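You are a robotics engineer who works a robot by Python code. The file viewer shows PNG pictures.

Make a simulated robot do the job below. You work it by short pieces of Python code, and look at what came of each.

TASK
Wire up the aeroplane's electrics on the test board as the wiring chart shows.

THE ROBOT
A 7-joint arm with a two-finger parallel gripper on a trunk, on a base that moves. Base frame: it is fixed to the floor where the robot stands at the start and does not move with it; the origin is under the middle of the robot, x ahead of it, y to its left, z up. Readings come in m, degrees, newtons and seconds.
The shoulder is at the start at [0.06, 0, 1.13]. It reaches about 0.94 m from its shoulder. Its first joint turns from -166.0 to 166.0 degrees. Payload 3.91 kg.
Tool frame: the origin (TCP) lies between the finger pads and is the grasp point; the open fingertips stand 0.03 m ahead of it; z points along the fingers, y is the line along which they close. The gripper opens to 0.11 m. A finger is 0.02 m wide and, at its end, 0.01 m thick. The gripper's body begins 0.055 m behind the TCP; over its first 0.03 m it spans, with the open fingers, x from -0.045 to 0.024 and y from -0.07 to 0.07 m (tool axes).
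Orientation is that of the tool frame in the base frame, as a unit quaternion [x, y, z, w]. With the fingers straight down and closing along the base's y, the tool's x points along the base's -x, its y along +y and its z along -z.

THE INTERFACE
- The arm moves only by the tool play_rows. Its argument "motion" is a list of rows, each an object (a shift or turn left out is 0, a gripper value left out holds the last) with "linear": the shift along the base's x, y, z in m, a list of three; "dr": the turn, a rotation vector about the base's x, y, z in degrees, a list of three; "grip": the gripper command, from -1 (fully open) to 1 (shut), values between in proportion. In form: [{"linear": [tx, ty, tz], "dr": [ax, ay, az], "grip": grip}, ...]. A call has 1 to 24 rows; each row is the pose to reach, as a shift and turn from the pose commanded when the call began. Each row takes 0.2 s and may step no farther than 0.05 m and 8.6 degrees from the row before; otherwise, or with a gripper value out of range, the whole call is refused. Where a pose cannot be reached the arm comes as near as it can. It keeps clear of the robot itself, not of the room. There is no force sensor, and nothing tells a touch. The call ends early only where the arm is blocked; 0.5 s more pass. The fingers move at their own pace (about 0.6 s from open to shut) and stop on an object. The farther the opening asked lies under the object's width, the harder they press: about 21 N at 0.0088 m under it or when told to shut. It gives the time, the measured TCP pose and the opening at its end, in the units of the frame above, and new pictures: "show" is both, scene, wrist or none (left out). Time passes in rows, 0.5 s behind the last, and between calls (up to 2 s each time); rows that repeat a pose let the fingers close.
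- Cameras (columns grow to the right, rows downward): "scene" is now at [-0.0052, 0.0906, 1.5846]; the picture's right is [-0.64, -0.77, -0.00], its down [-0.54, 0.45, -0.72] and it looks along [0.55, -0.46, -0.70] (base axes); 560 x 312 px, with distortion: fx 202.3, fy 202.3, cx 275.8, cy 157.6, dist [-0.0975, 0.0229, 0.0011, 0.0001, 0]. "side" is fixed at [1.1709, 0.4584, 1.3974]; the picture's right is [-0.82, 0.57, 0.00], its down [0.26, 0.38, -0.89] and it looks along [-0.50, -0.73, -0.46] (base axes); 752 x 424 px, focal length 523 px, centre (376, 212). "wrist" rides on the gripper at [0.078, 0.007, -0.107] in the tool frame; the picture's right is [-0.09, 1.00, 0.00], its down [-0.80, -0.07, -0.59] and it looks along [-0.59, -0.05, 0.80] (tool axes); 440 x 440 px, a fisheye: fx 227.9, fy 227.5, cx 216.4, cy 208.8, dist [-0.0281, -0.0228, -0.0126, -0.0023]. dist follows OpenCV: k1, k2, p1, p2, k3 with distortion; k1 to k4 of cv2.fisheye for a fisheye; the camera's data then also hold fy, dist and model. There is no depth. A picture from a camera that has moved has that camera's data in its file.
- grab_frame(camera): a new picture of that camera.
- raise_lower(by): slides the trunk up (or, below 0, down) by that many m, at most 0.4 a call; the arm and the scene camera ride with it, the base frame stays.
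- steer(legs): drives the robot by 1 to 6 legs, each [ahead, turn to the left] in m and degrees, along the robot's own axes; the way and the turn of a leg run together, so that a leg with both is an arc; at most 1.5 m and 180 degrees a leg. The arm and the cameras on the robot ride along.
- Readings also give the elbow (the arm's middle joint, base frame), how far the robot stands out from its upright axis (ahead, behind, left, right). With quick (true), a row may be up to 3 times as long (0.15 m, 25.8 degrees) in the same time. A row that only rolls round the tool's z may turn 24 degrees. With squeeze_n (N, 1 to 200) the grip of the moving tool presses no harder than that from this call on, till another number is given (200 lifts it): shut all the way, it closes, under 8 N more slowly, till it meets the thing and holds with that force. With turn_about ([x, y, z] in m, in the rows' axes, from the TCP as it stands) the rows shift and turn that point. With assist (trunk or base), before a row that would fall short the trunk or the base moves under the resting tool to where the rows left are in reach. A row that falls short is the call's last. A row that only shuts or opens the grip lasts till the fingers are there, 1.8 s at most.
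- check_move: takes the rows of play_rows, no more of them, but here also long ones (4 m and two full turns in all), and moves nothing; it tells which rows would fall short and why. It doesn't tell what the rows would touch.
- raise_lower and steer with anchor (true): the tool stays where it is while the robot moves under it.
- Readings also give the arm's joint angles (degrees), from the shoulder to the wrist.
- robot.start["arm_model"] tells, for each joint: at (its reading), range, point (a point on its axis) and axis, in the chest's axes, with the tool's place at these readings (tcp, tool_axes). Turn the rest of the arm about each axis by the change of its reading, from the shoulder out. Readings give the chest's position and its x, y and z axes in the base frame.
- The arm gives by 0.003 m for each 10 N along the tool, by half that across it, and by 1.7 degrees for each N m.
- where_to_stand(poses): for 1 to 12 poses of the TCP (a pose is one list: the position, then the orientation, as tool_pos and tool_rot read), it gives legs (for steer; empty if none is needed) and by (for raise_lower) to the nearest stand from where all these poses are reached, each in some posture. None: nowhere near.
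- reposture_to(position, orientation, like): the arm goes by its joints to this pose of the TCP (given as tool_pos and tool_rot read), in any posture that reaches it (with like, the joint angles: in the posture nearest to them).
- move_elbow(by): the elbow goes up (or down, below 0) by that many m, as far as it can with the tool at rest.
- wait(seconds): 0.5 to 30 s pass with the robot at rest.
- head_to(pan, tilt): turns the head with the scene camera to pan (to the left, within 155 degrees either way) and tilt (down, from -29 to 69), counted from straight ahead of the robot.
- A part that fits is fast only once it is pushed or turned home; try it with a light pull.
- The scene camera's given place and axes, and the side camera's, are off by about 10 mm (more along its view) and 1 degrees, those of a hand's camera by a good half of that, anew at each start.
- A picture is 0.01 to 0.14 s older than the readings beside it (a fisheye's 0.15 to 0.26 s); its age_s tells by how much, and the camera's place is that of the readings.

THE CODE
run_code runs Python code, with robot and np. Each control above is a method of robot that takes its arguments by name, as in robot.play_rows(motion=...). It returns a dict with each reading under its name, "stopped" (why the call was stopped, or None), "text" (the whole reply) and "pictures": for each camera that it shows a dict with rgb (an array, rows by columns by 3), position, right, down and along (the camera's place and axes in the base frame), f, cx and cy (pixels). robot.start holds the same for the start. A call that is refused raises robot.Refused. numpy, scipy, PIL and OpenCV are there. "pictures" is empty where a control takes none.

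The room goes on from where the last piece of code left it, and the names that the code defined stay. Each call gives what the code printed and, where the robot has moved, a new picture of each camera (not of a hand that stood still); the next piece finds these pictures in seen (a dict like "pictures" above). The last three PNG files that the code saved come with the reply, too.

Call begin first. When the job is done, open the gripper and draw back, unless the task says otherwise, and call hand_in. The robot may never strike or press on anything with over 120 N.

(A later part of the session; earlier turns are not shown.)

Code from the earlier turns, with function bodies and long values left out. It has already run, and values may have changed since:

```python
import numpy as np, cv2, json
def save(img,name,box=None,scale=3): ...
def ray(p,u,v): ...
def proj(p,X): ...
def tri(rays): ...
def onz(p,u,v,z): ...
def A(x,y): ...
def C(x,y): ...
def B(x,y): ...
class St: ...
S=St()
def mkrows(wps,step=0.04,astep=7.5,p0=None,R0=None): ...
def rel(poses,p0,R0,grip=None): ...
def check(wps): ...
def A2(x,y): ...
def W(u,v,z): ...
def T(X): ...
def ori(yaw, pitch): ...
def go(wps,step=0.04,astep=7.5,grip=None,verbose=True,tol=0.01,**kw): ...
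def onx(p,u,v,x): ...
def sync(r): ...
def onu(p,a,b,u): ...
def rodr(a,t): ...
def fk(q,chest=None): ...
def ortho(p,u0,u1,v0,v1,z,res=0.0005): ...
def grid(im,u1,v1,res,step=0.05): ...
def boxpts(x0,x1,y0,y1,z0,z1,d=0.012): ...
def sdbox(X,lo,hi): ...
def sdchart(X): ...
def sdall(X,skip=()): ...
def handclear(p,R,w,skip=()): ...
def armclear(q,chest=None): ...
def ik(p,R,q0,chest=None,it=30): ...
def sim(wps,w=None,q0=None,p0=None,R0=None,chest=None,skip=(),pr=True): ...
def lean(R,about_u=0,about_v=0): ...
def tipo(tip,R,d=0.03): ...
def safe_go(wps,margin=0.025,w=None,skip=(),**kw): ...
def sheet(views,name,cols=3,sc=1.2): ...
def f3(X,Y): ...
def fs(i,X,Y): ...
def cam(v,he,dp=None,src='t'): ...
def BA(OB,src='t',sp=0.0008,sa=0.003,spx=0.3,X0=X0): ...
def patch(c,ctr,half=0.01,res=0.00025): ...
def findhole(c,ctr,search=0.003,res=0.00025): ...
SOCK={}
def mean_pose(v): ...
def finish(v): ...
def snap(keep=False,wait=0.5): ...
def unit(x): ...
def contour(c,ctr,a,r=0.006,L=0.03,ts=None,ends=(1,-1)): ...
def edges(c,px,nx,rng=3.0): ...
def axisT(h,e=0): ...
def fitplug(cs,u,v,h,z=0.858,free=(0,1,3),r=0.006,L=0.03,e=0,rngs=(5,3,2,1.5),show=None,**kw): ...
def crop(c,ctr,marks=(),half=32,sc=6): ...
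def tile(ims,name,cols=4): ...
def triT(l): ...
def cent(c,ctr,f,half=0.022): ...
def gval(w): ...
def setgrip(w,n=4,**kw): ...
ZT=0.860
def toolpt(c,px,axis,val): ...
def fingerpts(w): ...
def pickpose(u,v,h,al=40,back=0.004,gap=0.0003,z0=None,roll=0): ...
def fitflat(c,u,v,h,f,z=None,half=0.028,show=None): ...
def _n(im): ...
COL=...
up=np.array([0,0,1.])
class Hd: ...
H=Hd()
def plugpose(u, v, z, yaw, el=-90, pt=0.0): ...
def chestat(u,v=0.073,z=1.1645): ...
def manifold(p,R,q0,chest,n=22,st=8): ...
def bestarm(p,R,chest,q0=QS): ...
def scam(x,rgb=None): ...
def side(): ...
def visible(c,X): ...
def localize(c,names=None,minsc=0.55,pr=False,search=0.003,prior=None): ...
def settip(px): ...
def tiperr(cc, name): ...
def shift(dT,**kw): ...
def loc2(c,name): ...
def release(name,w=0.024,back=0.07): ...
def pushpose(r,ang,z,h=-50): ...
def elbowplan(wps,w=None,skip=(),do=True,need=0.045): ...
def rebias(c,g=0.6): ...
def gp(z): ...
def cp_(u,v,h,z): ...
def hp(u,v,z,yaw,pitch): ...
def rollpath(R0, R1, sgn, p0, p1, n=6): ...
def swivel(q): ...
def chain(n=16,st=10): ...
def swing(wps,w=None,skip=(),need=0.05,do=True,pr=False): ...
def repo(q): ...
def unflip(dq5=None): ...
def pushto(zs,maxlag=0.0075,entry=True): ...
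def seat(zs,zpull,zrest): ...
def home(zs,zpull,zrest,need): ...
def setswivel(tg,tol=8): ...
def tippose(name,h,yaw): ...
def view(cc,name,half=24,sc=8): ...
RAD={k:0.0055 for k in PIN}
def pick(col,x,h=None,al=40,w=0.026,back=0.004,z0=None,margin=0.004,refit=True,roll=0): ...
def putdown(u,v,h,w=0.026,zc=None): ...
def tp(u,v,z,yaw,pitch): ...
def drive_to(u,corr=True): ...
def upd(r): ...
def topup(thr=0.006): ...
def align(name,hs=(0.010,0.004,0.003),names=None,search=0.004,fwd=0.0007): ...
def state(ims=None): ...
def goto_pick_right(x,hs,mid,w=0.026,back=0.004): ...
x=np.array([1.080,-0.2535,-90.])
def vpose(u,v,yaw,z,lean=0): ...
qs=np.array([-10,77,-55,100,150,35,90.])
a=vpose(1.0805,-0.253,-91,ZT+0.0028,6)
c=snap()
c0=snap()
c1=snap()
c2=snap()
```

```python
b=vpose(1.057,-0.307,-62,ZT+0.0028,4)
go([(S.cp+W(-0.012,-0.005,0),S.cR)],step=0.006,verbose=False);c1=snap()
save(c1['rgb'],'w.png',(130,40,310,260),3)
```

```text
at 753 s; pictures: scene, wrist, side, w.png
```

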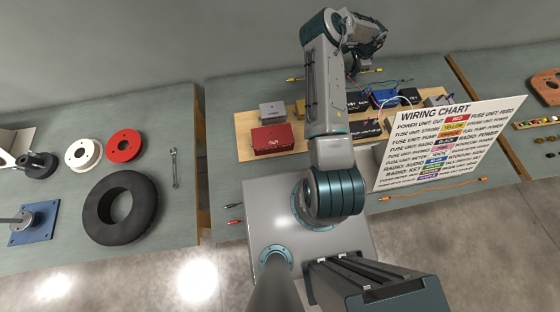

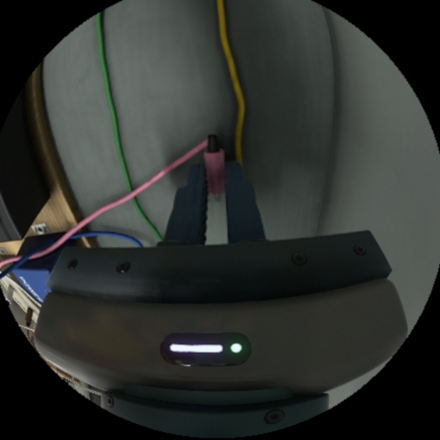

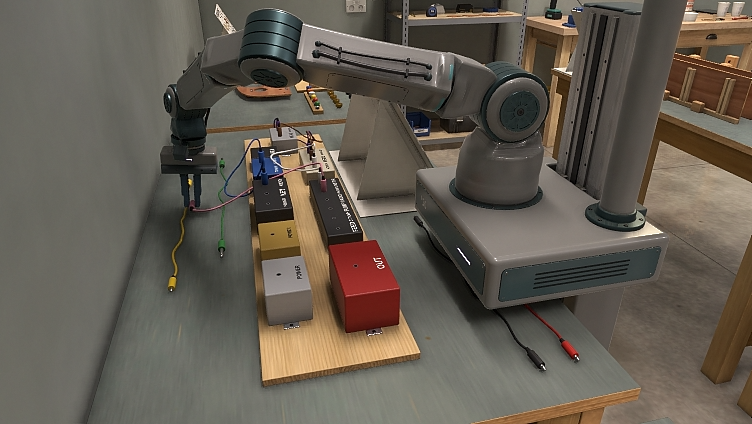

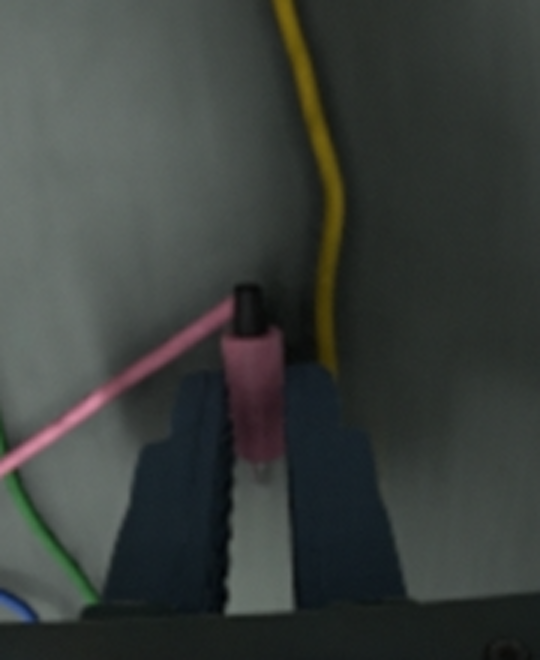

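```python
if safe_go([(b[0]+0.010*up,b[1])],step=0.012,astep=5,margin=0.005):
    c=snap();rebias(c,0.5);go([(b[0]-0.0003*up,b[1])],step=0.005,verbose=False);setgrip(0.02,5)
    go([(S.cp+0.035*up,S.cR)],step=0.01,verbose=False);c=snap()
    save(ortho(c,1.0,1.11,-0.37,-0.23,ZT+0.0055,0.00017),'o.png',scale=1)
    sh=[];x,sc=fitflat(c,1.056,-0.304,-62,COL['pink'],z=ZT+RAD['pink'],show=sh);print(x,sc);tile(sh,'a.png')
```

```text
at T [ 1.0551 -0.3092  0.902 ] err mm [ 0.2 -2.2 -0.7] 0.1 w 0.0108 q [ 12.   74.9 -51.5  64.5  60.9  62.8  -3.1]
[  1.064   -0.3097 -38.    ] 0.23
at 759 s; pictures: scene, wrist, side, o.png, a.png
```

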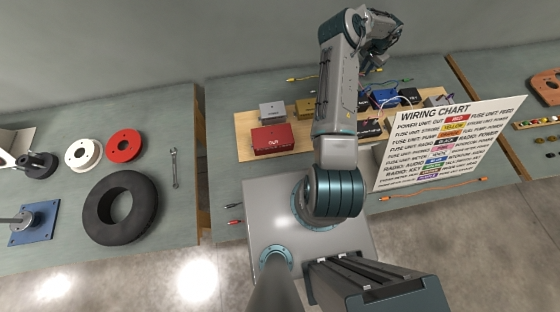

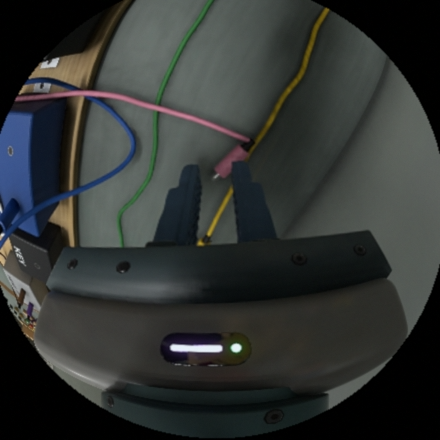

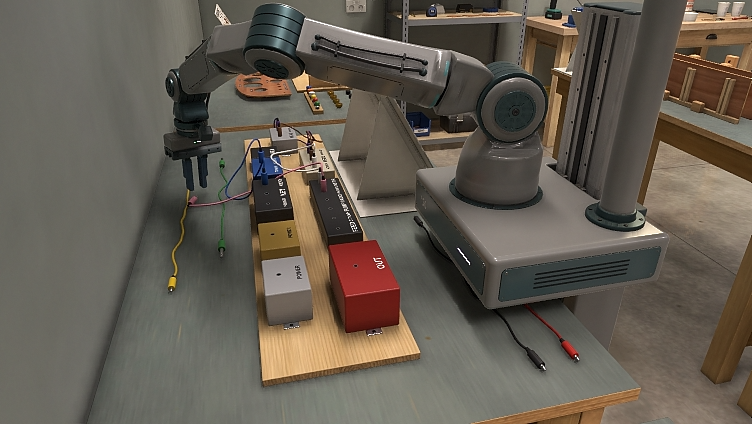

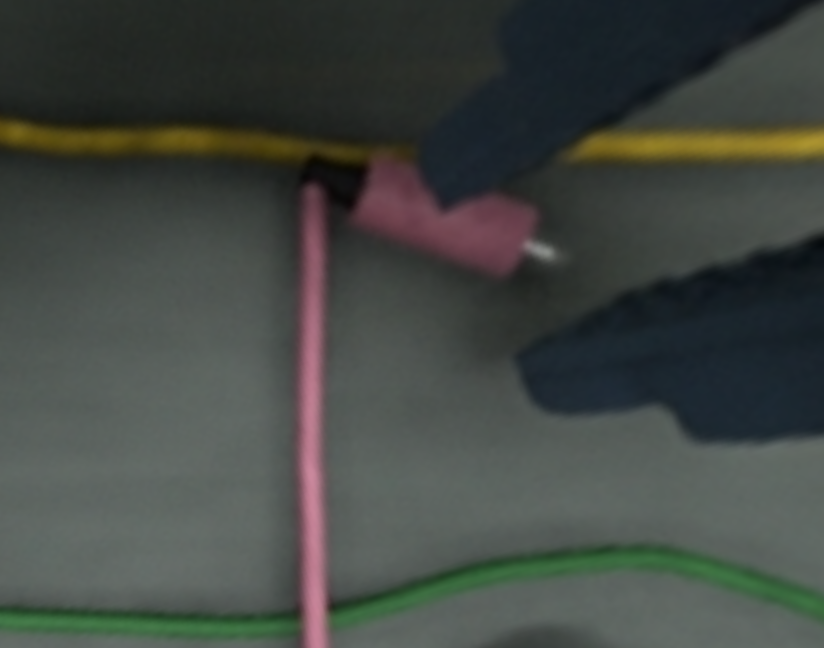

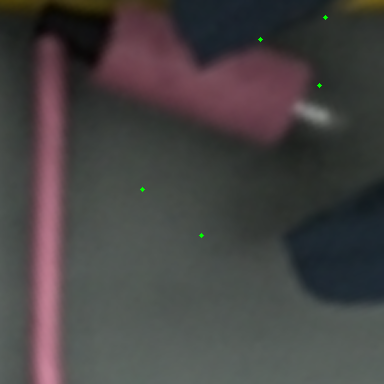

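```python
x=np.array([1.0732,-0.3055,-110.])
a=vpose(1.0722,-0.3085,-102,ZT+0.0022,4)
setgrip(0.022)
if safe_go([(a[0]+0.025*up,a[1])],step=0.015,margin=0.012):
    c=snap();rebias(c,0.6);sh=[];x,sc=fitflat(c,*x,COL['pink'],z=ZT+RAD['pink'],show=sh);print(x,sc);tile(sh,'b.png')
    if sc>0.45:
        ct=x[:2]+0.003*axisT(x[2])[:2];a=vpose(ct[0],ct[1],-102,ZT+0.0024,4);sim([a])
        go([(a[0]+0.006*up,a[1])],step=0.01,verbose=False);c=snap();rebias(c,0.5)
        go([a],step=0.006,verbose=False);c0=snap();print('off',np.round(T(c0['mp']-a[0])*1000,1))
        setgrip(0.0145);print('width',setgrip(0.0,5));c1=snap()
        go([(S.cp+0.014*up,S.cR)],step=0.008,verbose=False);c2=snap()
        tile([crop(k,np.array([215,164]),[],half=44,sc=5) for k in (c0,c1,c2)],'a.png')
```

```text
at T [ 1.0709 -0.3074  0.917 ] err mm [ 0.8  1.1 -0.1] 0.3 w 0.0222 q [ 11.1  76.8 -56.1  60.9  64.   66.9  38.7]
[   1.0732   -0.3055 -108.5   ] 0.67
sim: ikerr 0.0 q [ 11.  79. -55.  60.  65.  65.  38.] {'finger': (0.0008, 'table'), 'body': (0.0361, 'wall'), 'cam': (0.0486, 'wall'), 'wrist': (0.0391, 'wall'), 'arm': (0.0471, 'wall')}
off [ 0.3  0.2 -0.2]
width 0.0111
at 769 s; pictures: scene, wrist, side, b.png, a.png
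```

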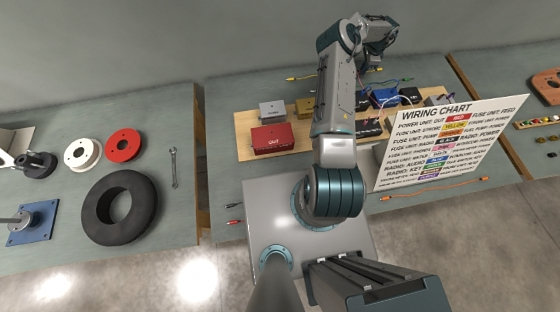

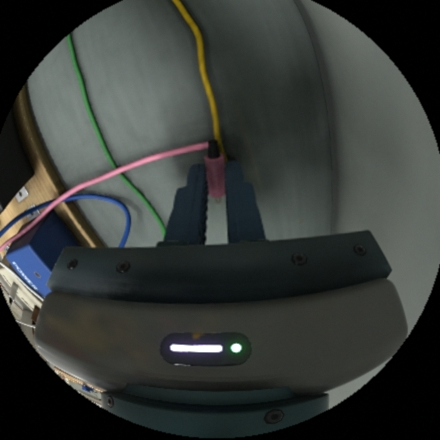

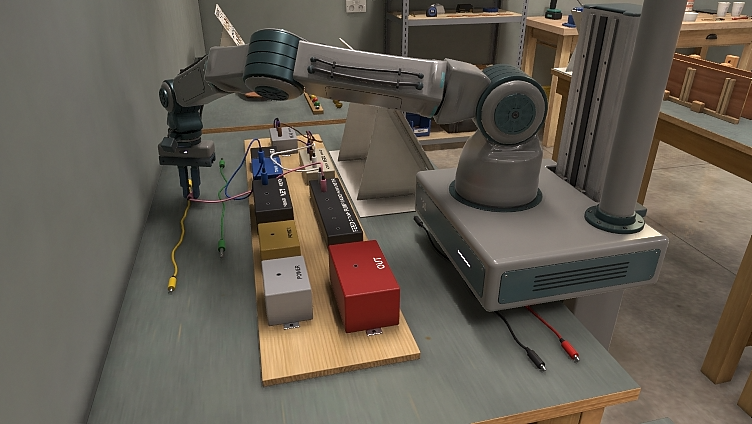

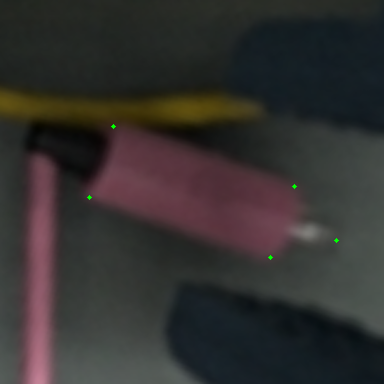

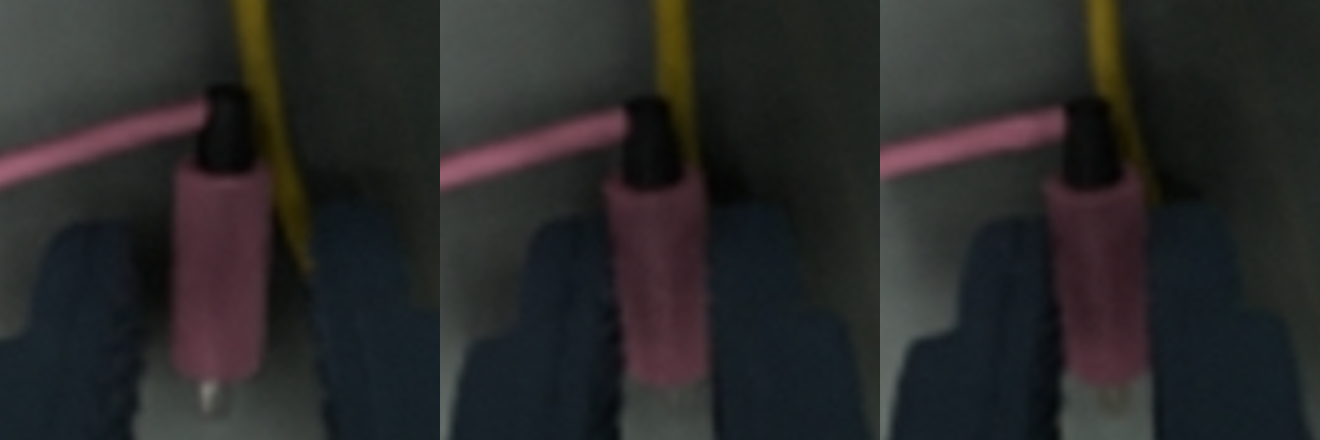

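```python
topup(0.003)
b=vpose(1.052,-0.432,-64,ZT+0.0035,2)
if safe_go([(S.cp+W(-0.018,-0.01,0.003),S.cR),(b[0]+0.012*up,b[1])],step=0.015,astep=5,margin=0.005):
    c=snap();rebias(c,0.5);go([b],step=0.005,verbose=False);c0=snap(wait=0);setgrip(0.02,5)
    go([(S.cp+0.03*up,S.cR)],step=0.01,verbose=False);c=snap(wait=1.5)
    save(ortho(c,0.99,1.11,-0.49,-0.35,ZT+0.0055,0.00017),'o.png',scale=1)
    sh=[];x,sc=fitflat(c,1.052,-0.43,-64,COL['pink'],z=ZT+RAD['pink'],show=sh);print(x,sc);tile(sh,'a.png')
```

```text
NOT GOING 0.0023 [ 39.  91. -55.  12.  57.  81.  15.] {'finger': (0.0149, 'table'), 'body': (0.053, 'wall'), 'cam': (0.0666, 'wall'), 'wrist': (0.0512, 'wall'), 'arm': (-0.0431, 'chart')}
at 769 s; pictures: none, as the robot has not moved
```

```python
print(S.r['trunk travel left (down, up)'],T(np.array(S.r['chest position'])))
go([(S.cp+W(-0.018,-0.01,0.01),S.cR)],step=0.012,verbose=False);topup(0.001)
r=upd(robot.steer(legs=[[0.055,0]],anchor=True));print(r['stopped'],T(np.array(r['chest position'])),T(S.p-S.cp),S.q)
for v in(-0.41,-0.42,-0.432):
  for ln in (2,6):
    b=vpose(1.052,v,-64,ZT+0.0035,ln);sim([(b[0]+0.012*up,b[1]),b])
```

```text
[-0.607, 0.003] [0.449  0.0722 1.1591]
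trunk topped up 0.003 None [ 0.3 -0.4 -0.4]
None [0.5024 0.0728 1.1657] [ 0.0001 -0.0003 -0.0007] [  9.8  71.9 -55.8  77.   65.7  62.3  26.1]
sim: ikerr 0.0001 q [ 25.  79. -52.  54.  59.  67.  -5.] {'finger': (0.0029, 'table'), 'body': (0.053, 'wall'), 'cam': (0.0757, 'wall'), 'wrist': (0.0512, 'wall'), 'arm': (0.0508, 'chart')}
sim: ikerr 0.0001 q [ 25.  78. -50.  59.  62.  63. -10.] {'finger': (0.0016, 'table'), 'body': (0.0562, 'wall'), 'cam': (0.0769, 'wall'), 'wrist': (0.0586, 'wall'), 'arm': (0.0528, 'chart')}
sim: ikerr 0.0001 q [ 27.  80. -52.  51.  59.  68.  -4.] {'finger': (0.0029, 'table'), 'body': (0.053, 'wall'), 'cam': (0.0757, 'wall'), 'wrist': (0.0512, 'wall'), 'arm': (0.044, 'chart')}
sim: ikerr 0.0001 q [ 26.  79. -51.  56.  62.  64.  -9.] {'finger': (0.0016, 'table'), 'body': (0.0562, 'wall'), 'cam': (0.0763, 'plug I_AUD'), 'wrist': (0.0586, 'wall'), 'arm': (0.0464, 'chart')}
sim: ikerr 0.0001 q [ 29.  82. -52.  46.  59.  69.  -3.] {'finger': (0.0029, 'table'), 'body': (0.053, 'wall'), 'cam': (0.0757, 'wall'), 'wrist': (0.0512, 'wall'), 'arm': (0.0353, 'chart')}
sim: ikerr 0.0001 q [ 28.  80. -51.  52.  62.  66.  -8.] {'finger': (0.0016, 'table'), 'body': (0.0562, 'wall'), 'cam': (0.0721, 'plug I_AUD'), 'wrist': (0.0586, 'wall'), 'arm': (0.0384, 'chart')}
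at 772 s; pictures: scene, wrist, side
```

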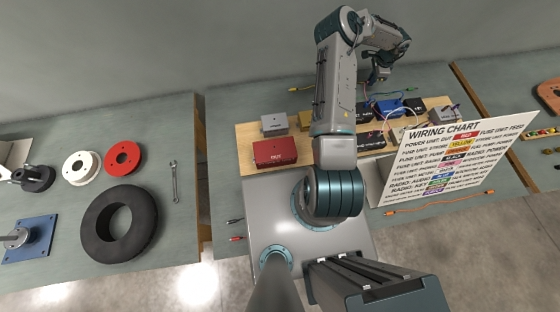

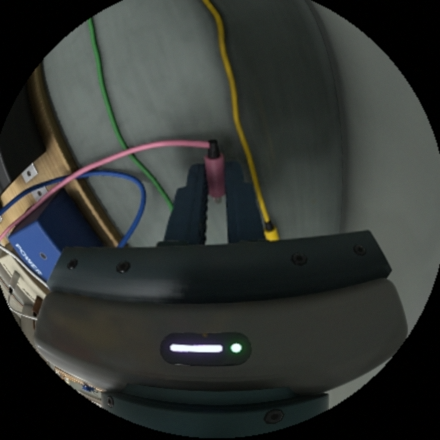

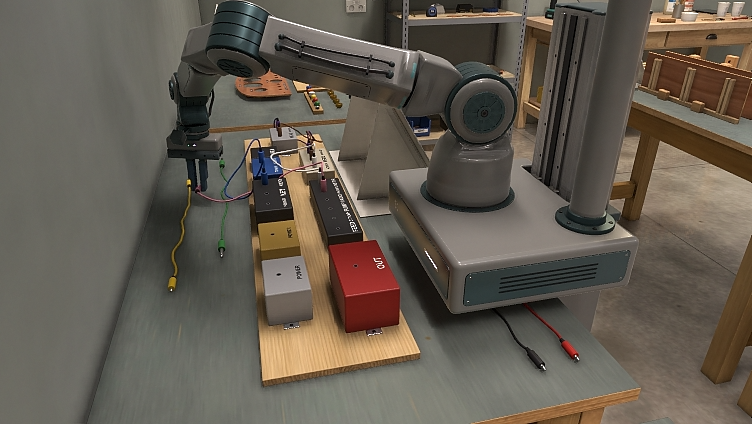

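```python
b=vpose(1.050,-0.426,-64,ZT+0.0035,5)
if safe_go([(b[0]+0.012*up,b[1])],step=0.015,astep=5,margin=0.005):
    c=snap();rebias(c,0.5);go([b],step=0.005,verbose=False);c0=snap(wait=0);setgrip(0.02,5)
    go([(S.cp+0.03*up,S.cR)],step=0.01,verbose=False);c=snap(wait=1.5)
    save(ortho(c,0.99,1.11,-0.49,-0.35,ZT+0.0055,0.00017),'o.png',scale=1)
    sh=[];x,sc=fitflat(c,1.052,-0.425,-64,COL['pink'],z=ZT+RAD['pink'],show=sh);print(x,sc);tile(sh,'a.png')
```

```text
at T [ 1.0481 -0.4243  0.9053] err mm [ 0.7  1.7 -0.1] 0.63 w 0.0111 q [ 27.1  77.6 -50.7  53.7  59.2  66.7  -6.7]
[  1.0497  -0.4233 -70.    ] 0.7
at 779 s; pictures: scene, wrist, side, o.png, a.png
```

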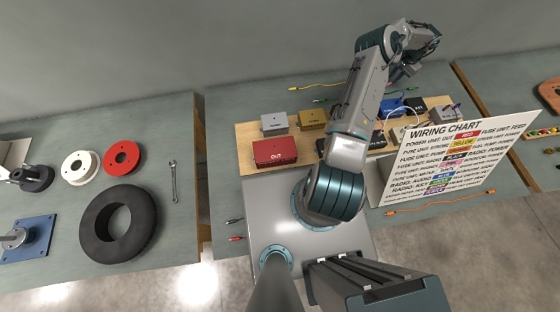

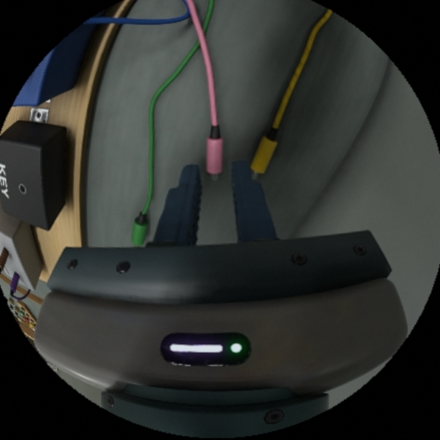

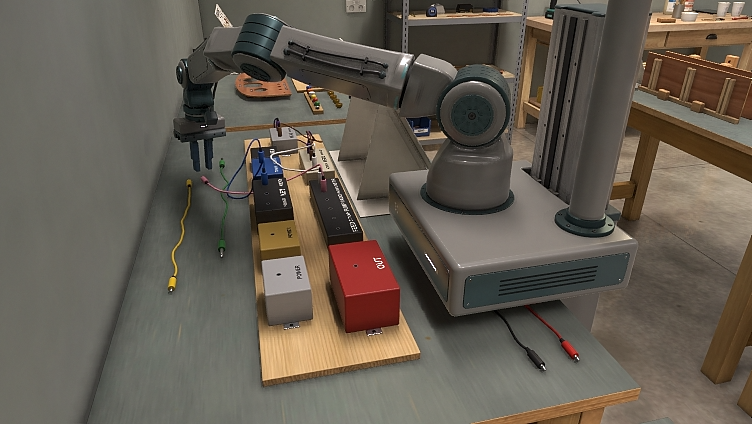

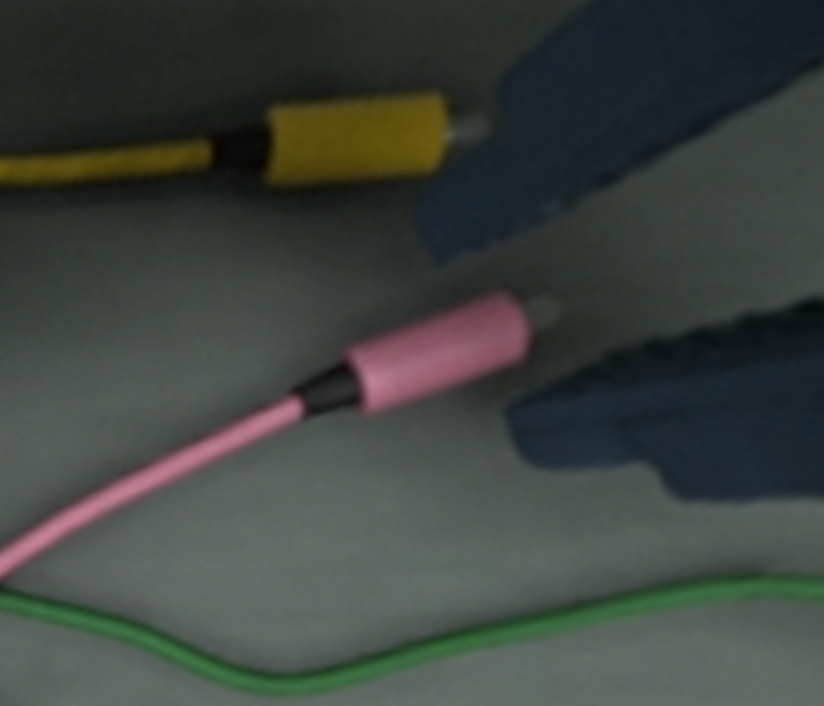

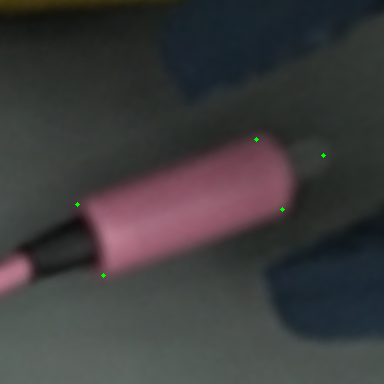

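```python
x=np.array([1.0497,-0.4233,-69.])
go([(S.cp+W(-0.01,0.03,0.05),S.cR)],step=0.02,verbose=False)
print(swivel(S.q))
for h in(-69,-65,-60):
    pp,pR=pickpose(x[0],x[1],h)
    for mid in[(1.0,-0.36,1.04),(1.02,-0.40,1.02)]:
        rp=rollpath(S.cR,pR,+1,T(S.cp+S.cR.apply(H.c)),mid);sim(rp,w=0.026);sim(rp+[(pp+0.07*up,pR),(pp,pR)],w=0.026)
```

```text
47.64785591664901
sim: ikerr 0.0 q [-15.  60. -71. 115. 115.  21. 121.] {'finger': (0.0837, 'table'), 'body': (0.0716, 'wall'), 'cam': (0.0615, 'wall'), 'wrist': (0.0792, 'wall'), 'arm': (0.0758, 'chart')}
sim: ikerr 0.0 q [ -2.  86. -63.  93. 133.  21. 123.] {'finger': (0.0003, 'table'), 'body': (0.0281, 'table'), 'cam': (0.0615, 'wall'), 'wrist': (0.0255, 'plug R_AUD'), 'arm': (0.0334, 'plug R_AUD')}
sim: ikerr 0.0 q [ -8.  63. -68. 107. 114.  20. 124.] {'finger': (0.0831, 'table'), 'body': (0.071, 'wall'), 'cam': (0.0515, 'wall'), 'wrist': (0.0786, 'wall'), 'arm': (0.0752, 'chart')}
sim: ikerr 0.0 q [ -2.  86. -64.  93. 133.  21. 123.] {'finger': (0.0003, 'table'), 'body': (0.0281, 'table'), 'cam': (0.0515, 'wall'), 'wrist': (0.0255, 'plug R_AUD'), 'arm': (0.0334, 'plug R_AUD')}
sim: ikerr 0.0 q [-13.  57. -69. 116. 123.  22. 108.] {'finger': (0.0837, 'table'), 'body': (0.0717, 'wall'), 'cam': (0.066, 'wall'), 'wrist': (0.0795, 'wall'), 'arm': (0.0757, 'chart')}
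sim: ikerr 0.0 q [ -1.  84. -61.  95. 141.  24. 110.] {'finger': (0.0003, 'table'), 'body': (0.0237, 'intercom'), 'cam': (0.066, 'wall'), 'wrist': (0.0188, 'plug R_AUD'), 'arm': (0.0267, 'plug R_AUD')}
sim: ikerr 0.0 q [ -6.  61. -65. 108. 122.  22. 110.] {'finger': (0.0831, 'table'), 'body': (0.0711, 'wall'), 'cam': (0.056, 'wall'), 'wrist': (0.0789, 'wall'), 'arm': (0.0751, 'chart')}
sim: ikerr 0.0 q [ -1.  84. -62.  95. 141.  24. 110.] {'finger': (0.0003, 'table'), 'body': (0.0237, 'intercom'), 'cam': (0.056, 'wall'), 'wrist': (0.0188, 'plug R_AUD'), 'arm': (0.0267, 'plug R_AUD')}
sim: ikerr 0.0 q [-11.  54. -66. 117. 130.  25.  94.] {'finger': (0.0836, 'table'), 'body': (0.0718, 'wall'), 'cam': (0.0717, 'wall'), 'wrist': (0.0799, 'wall'), 'arm': (0.0756, 'chart')}
sim: ikerr 0.0 q [  2.  81. -58.  96. 147.  28.  96.] {'finger': (0.0003, 'table'), 'body': (0.0182, 'intercom'), 'cam': (0.0717, 'wall'), 'wrist': (0.013, 'plug R_AUD'), 'arm': (0.021, 'plug R_AUD')}
sim: ikerr 0.0 q [ -3.  58. -62. 109. 129.  25.  97.] {'finger': (0.0831, 'table'), 'body': (0.0713, 'wall'), 'cam': (0.0617, 'wall'), 'wrist': (0.0793, 'wall'), 'arm': (0.075, 'chart')}
sim: ikerr 0.0 q [  2.  81. -59.  96. 147.  28.  97.] {'finger': (0.0003, 'table'), 'body': (0.0182, 'intercom'), 'cam': (0.0617, 'wall'), 'wrist': (0.013, 'plug R_AUD'), 'arm': (0.021, 'plug R_AUD')}
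at 781 s; pictures: scene, wrist, side
```

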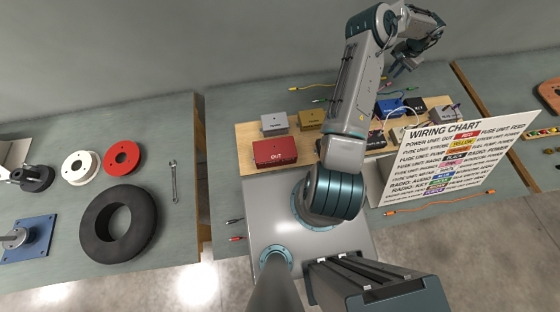

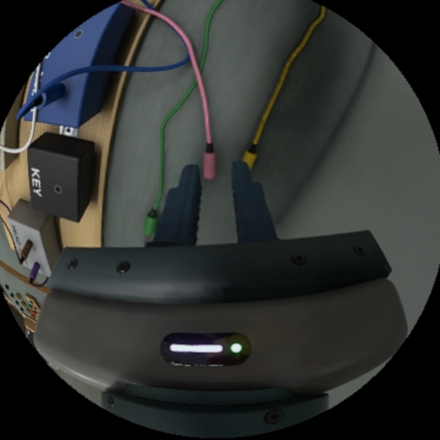

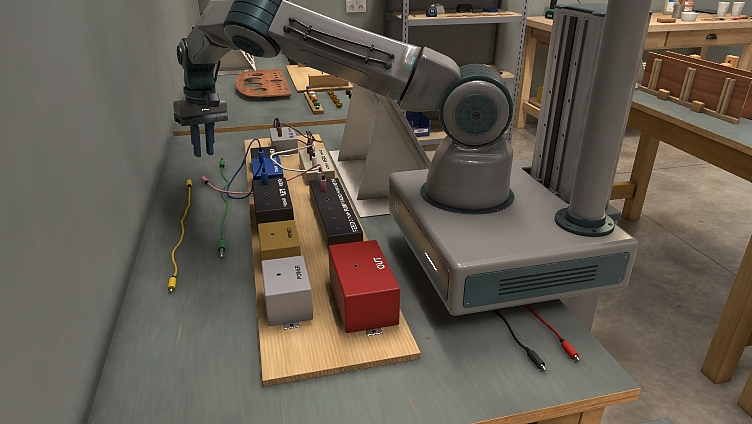

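```python
h=goto_pick_right(x,[-71],(1.02,-0.40,1.03))
print(h,swivel(S.q),S.q)
s=side();save(s['rgb'],'s.png',(130,40,350,260),4)
```

```text
-71 0.0 [ -3.  87. -65.  92. 127.  21. 131.] (0.0281, 'table')
at T [ 1.013  -0.3776  1.052 ] err mm [ 0.4 -1.   0.8] 0.37 w 0.02 q [ -9.1  63.9 -70.3 105.9 105.5  21.2 133.9]
elbow ok (0.0374, 'plug R_AUD') [ -3.  87. -65.  93. 128.  21. 130.]
at T [ 1.0423 -0.4036  0.9581] err mm [-0.7  0.3  0.9] 0.24 w 0.02 q [ -3.4  76.6 -65.5  96.1 116.3  20.3 133. ]
-71 63.16740031162016 [ -3.4  76.6 -65.5  96.1 116.3  20.3 133. ]
at 789 s; pictures: scene, wrist, side, s.png
```

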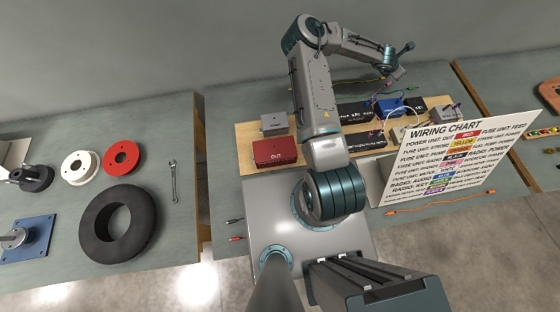

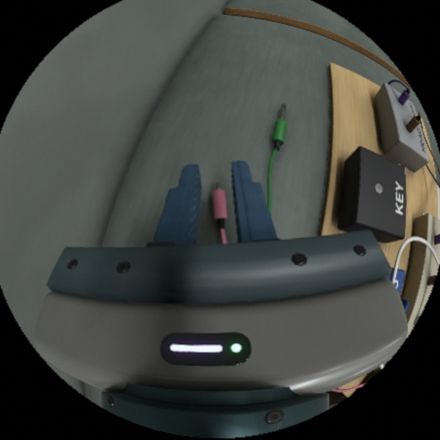

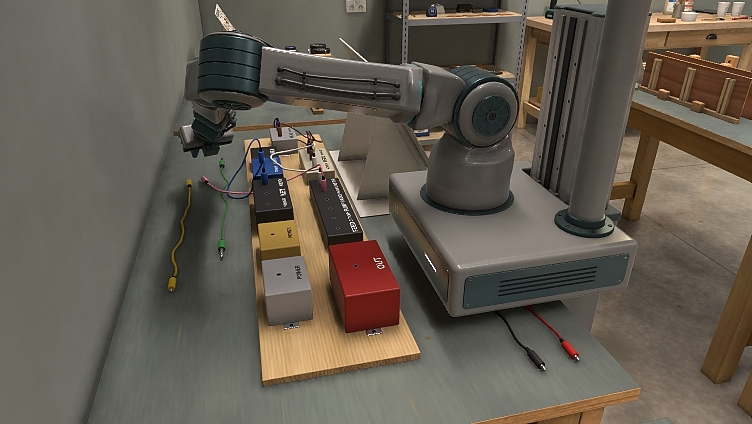

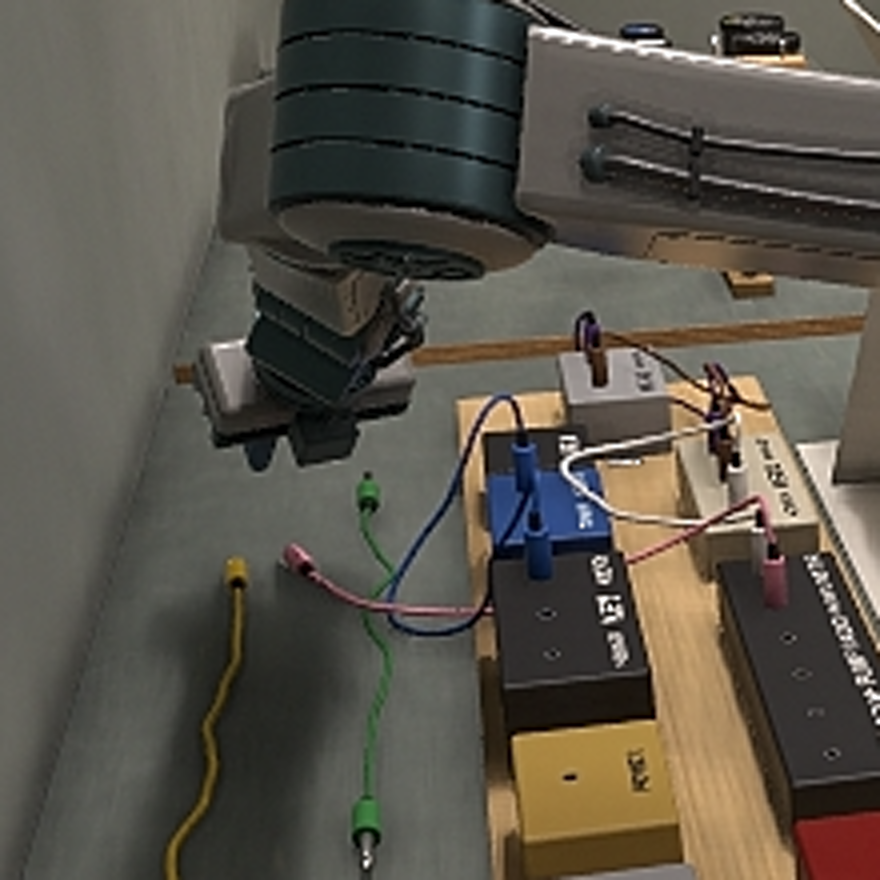

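```python
topup(0.003)
ok=pick('pink',x,h=-70,w=0.024);print(ok)
```

```text
trunk topped up 0.005 None [-0.8  0.5  0.4]
fit [  1.0497  -0.4238 -70.5   ] 0.7
at pick: off [-0.  0. -0.]
width 0.0107
in hand [-0.0031 -0.      0.0299] heading off -1.5 0.74
tip px [[214.5098 151.7483]] (crop: col=171+x/5, row=120+y/5)
True
at 799 s; pictures: scene, wrist, side, a.png
```

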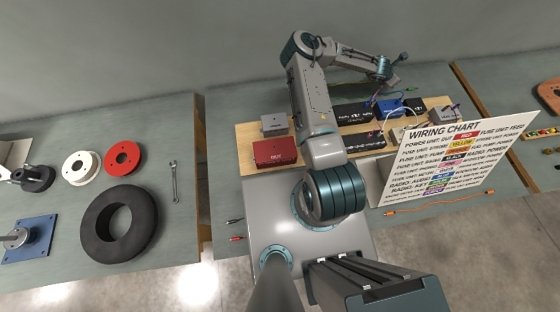

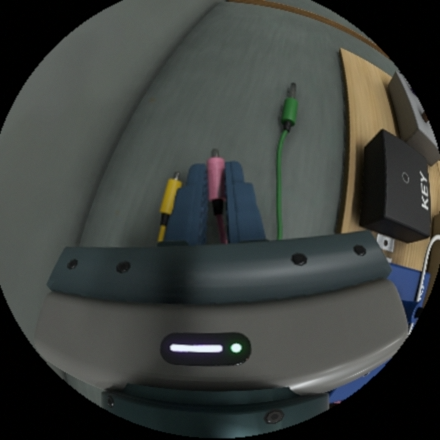

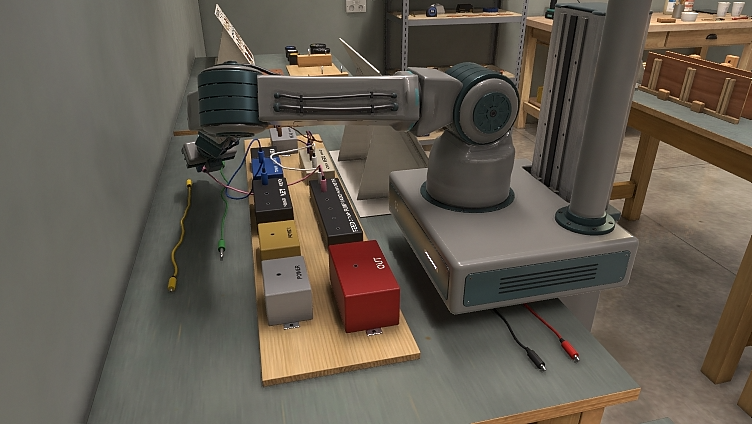

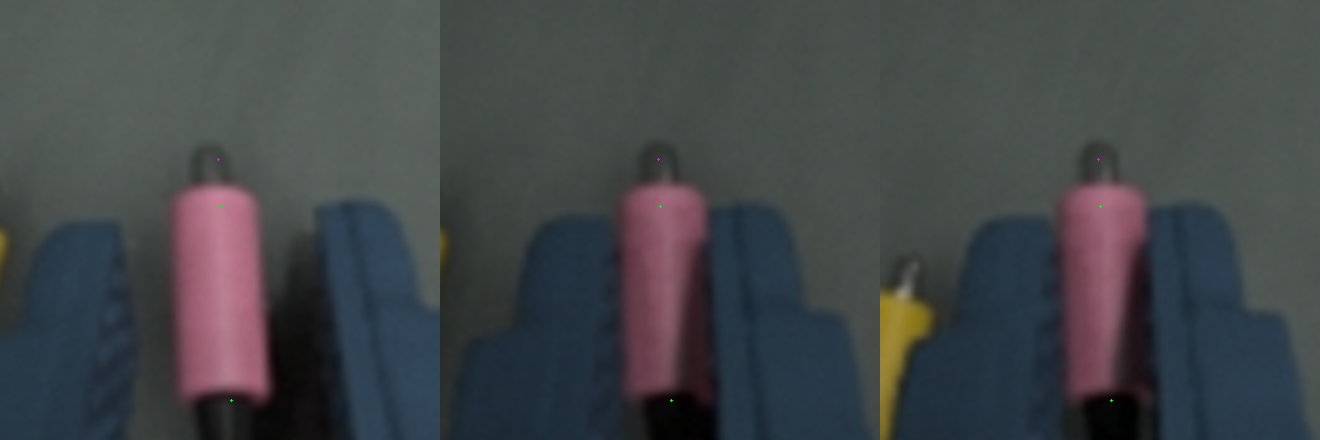

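```python
settip((214.6,148.3));H.c=H.tip-0.022*H.a
for yw in(180,170,195):
    wA=[hp(1.045,-0.41,0.97,110,-50),hp(1.0,-0.36,1.04,130,-25),hp(0.95,-0.32,1.05,yw-20,10),hp(0.915,-0.317,1.03,yw,35)]
    wB=[tippose('I_POW',0.06,yw),tippose('I_POW',0.025,yw)]
    sim(wA);sim(wA+wB);sim(wA+wB+[tippose('I_POW',-0.012,yw)])
```

```text
tip [0.0125 0.0005 0.0485] along 0.024298668318887932
sim: ikerr 0.0001 q [  6.  69. -69.  74.  31.  89. 111.] {'finger': (0.0489, 'table'), 'body': (0.0494, 'intercom'), 'cam': (0.0638, 'wall'), 'wrist': (0.0429, 'wall'), 'arm': (0.051, 'wall')}
sim: ikerr 0.0001 q [  6.  76. -67.  73.  31.  87. 114.] {'finger': (0.0279, 'plug I_AUD'), 'body': (0.0494, 'intercom'), 'cam': (0.0638, 'wall'), 'wrist': (0.0355, 'wall'), 'arm': (0.0436, 'wall')}
sim: ikerr 0.0001 q [  7.  79. -65.  73.  33.  85. 115.] {'finger': (0.0036, 'intercom'), 'body': (0.0494, 'intercom'), 'cam': (0.0638, 'wall'), 'wrist': (0.0355, 'wall'), 'arm': (0.0436, 'wall')}
sim: ikerr 0.0001 q [  9.  70. -68.  70.  32.  95. 120.] {'finger': (0.0489, 'table'), 'body': (0.0494, 'intercom'), 'cam': (0.064, 'wall'), 'wrist': (0.0449, 'wall'), 'arm': (0.053, 'wall')}
sim: ikerr 0.0001 q [ 11.  77. -66.  68.  33.  93. 121.] {'finger': (0.0264, 'plug I_AUD'), 'body': (0.0494, 'intercom'), 'cam': (0.064, 'wall'), 'wrist': (0.0378, 'wall'), 'arm': (0.0459, 'wall')}
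sim: ikerr 0.0001 q [ 11.  80. -64.  68.  35.  91. 123.] {'finger': (0.0036, 'intercom'), 'body': (0.0494, 'intercom'), 'cam': (0.064, 'wall'), 'wrist': (0.0378, 'wall'), 'arm': (0.0459, 'wall')}
sim: ikerr 0.0001 q [ -0.  68. -71.  81.  29.  79.  99.] {'finger': (0.0489, 'table'), 'body': (0.0494, 'intercom'), 'cam': (0.0624, 'wall'), 'wrist': (0.0477, 'wall'), 'arm': (0.0558, 'wall')}
sim: ikerr 0.0001 q [ -0.  75. -68.  81.  30.  76. 102.] {'finger': (0.0289, 'plug I_AUD'), 'body': (0.0494, 'intercom'), 'cam': (0.0624, 'wall'), 'wrist': (0.0409, 'wall'), 'arm': (0.0489, 'wall')}
sim: ikerr 0.0001 q [  0.  78. -66.  81.  32.  74. 103.] {'finger': (0.0036, 'intercom'), 'body': (0.0476, 'plug R_AUD'), 'cam': (0.0624, 'wall'), 'wrist': (0.0409, 'wall'), 'arm': (0.0489, 'wall')}
at 799 s; pictures: none, as the robot has not moved
```

```python
yw=187
wA=[hp(1.045,-0.41,0.97,110,-50),hp(1.0,-0.36,1.04,130,-25),hp(0.95,-0.32,1.05,yw-20,10),hp(0.912,-0.317,1.03,yw,35),tippose('I_POW',0.06,yw)]
if safe_go(wA,step=0.025,astep=6):
    c=snap();s=side();save(s['rgb'],'s.png',(150,60,370,260),4);save(c['rgb'],'w.png',scale=2)
```

```text
at T [ 0.9271 -0.3146  1.0282] err mm [-0.3 -0.8  1. ] 0.39 w 0.0107 q [  3.1  72.7 -69.   76.8  28.2  84.3 106.8]
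at 806 s; pictures: scene, wrist, side, s.png, w.png
```

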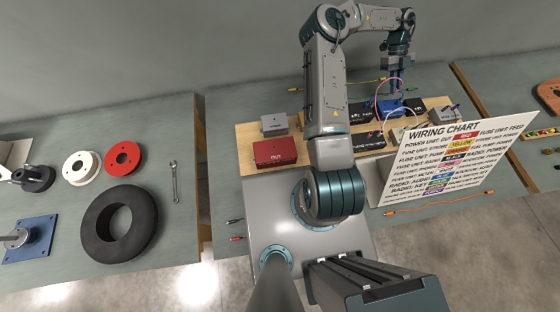

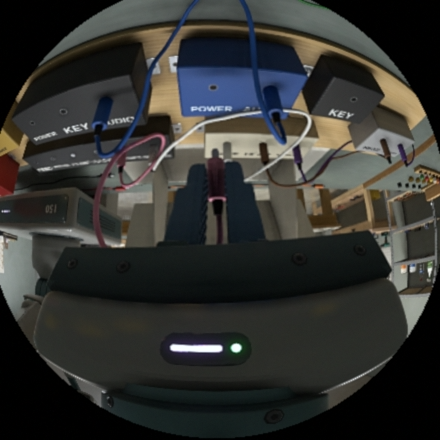

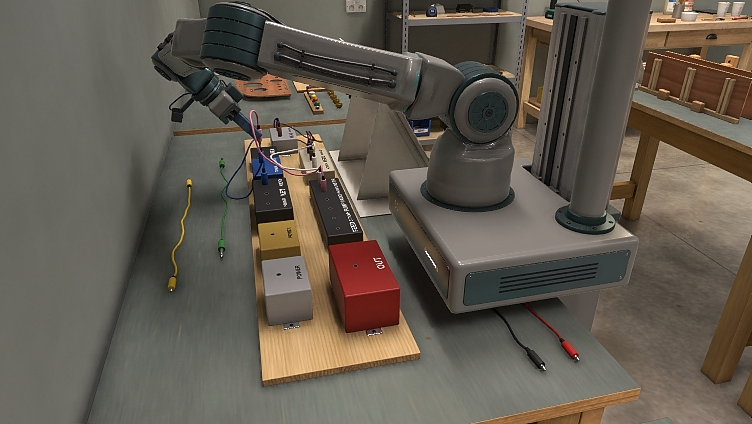

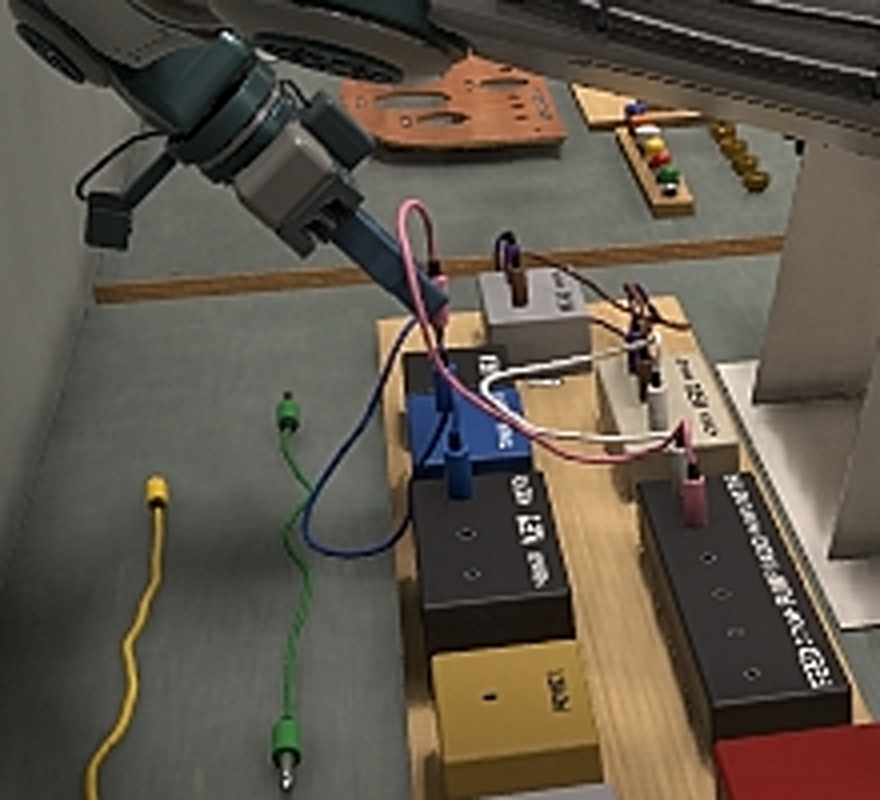

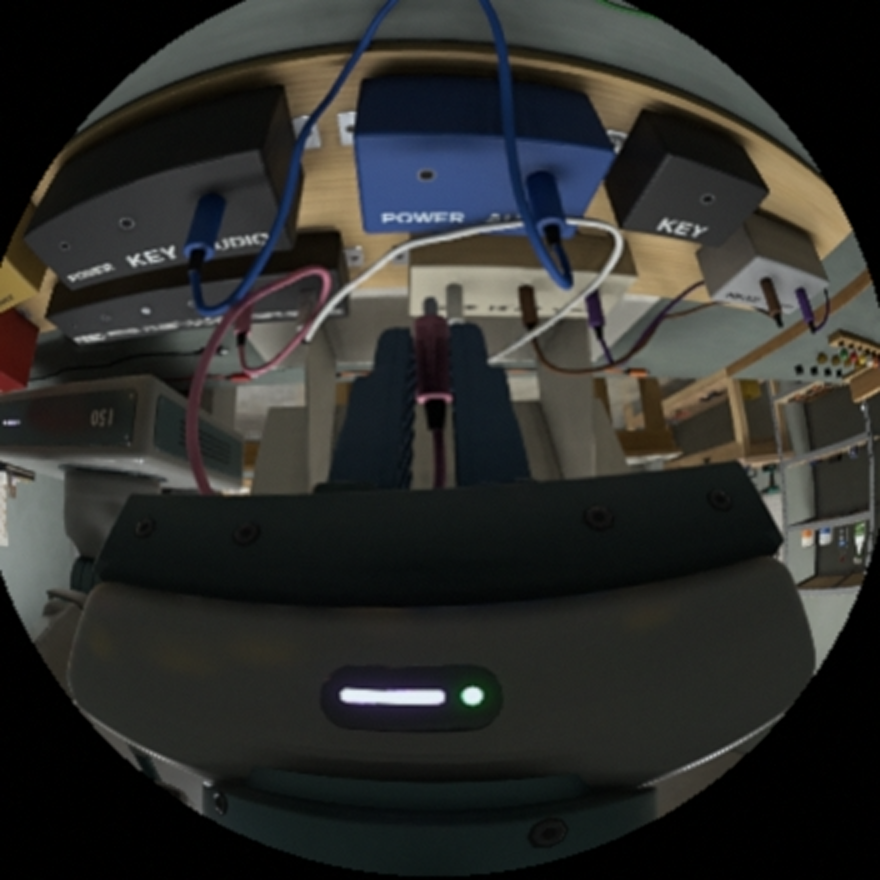

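```python
safe_go([tippose('I_POW',0.025,yw)],step=0.015,margin=0.02)
e=align('I_POW',names=['I_POW','T_KEY','R_KEY','R_POW'])
```

```text
at T [ 0.927  -0.3159  0.9943] err mm [-0.5 -2.   2.1] 0.39 w 0.0107 q [  3.4  76.3 -68.3  76.8  31.3  82.3 107.2]
  err mm [ 0.35  0.21 27.02] ['I_POW', 'T_KEY', 'R_KEY']
  err mm [-0.23  1.36  8.51] ['I_POW', 'T_KEY', 'R_KEY']
  err mm [-0.2  -0.24  4.1 ] ['I_POW', 'T_KEY', 'R_KEY']
loc [('I_POW', 0.73), ('T_KEY', 0.72), ('R_KEY', 0.84)] d mm [-0.19  0.62  0.07] res px 0.09
  final err mm [0.19 1.14 2.85] True axis [ 0.0027  0.0071 -1.    ]
at 811 s; pictures: scene, wrist, side, a.png
```

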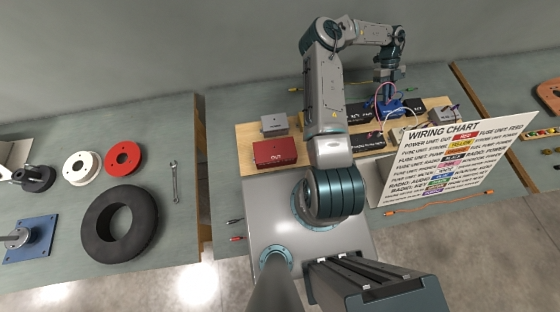

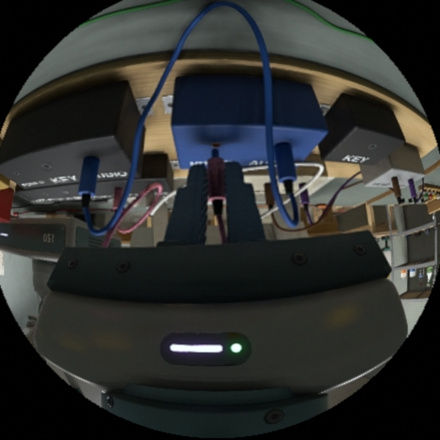

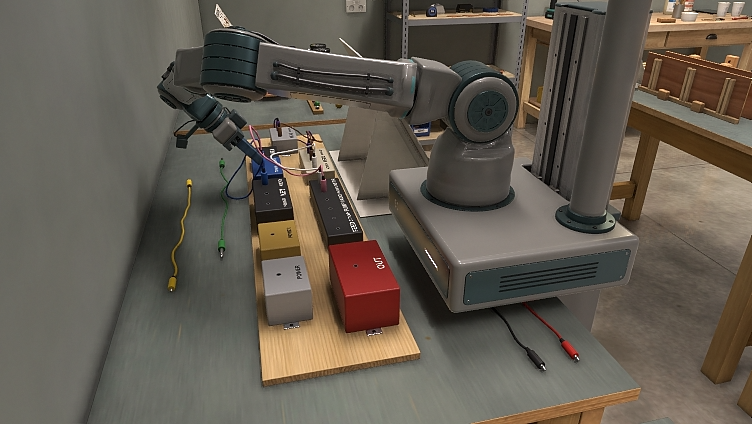

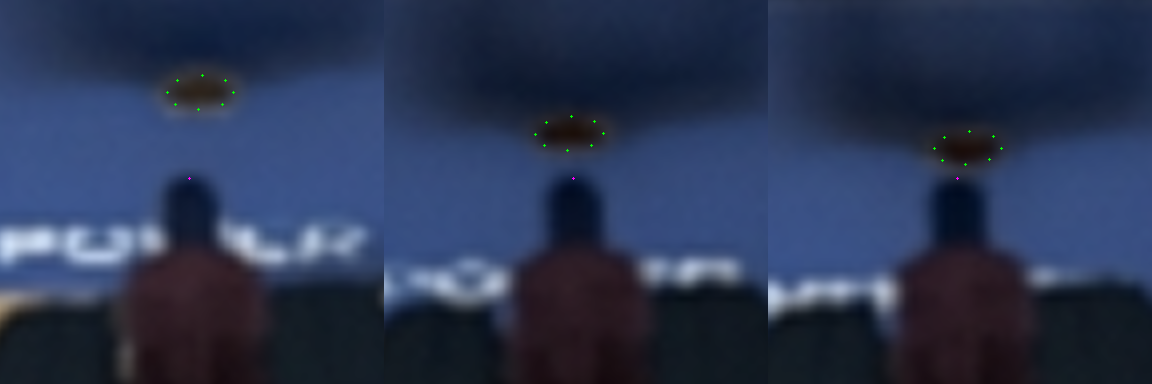

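```python
e,cm=pushto([0.002,0.0005,-0.003,-0.0055],maxlag=0.004)
```

```text
cmd [0. 0. 2.] true [-0.8 -1.4  0.7] lag -1.3 w 0.0107 n 1
  cmd [0.  0.  0.5] true [ 0.  -0.2  0.1] lag -0.4 w 0.0107 n 2
  cmd [ 0.  0. -3.] true [-0.4  0.1 -2.6] lag 0.4 w 0.0107 n 2
  cmd [ 0.   0.  -5.5] true [-0.4 -0.1 -3.8] lag 1.7 w 0.0107 n 2
at 815 s; pictures: scene, wrist, side, b.png
```

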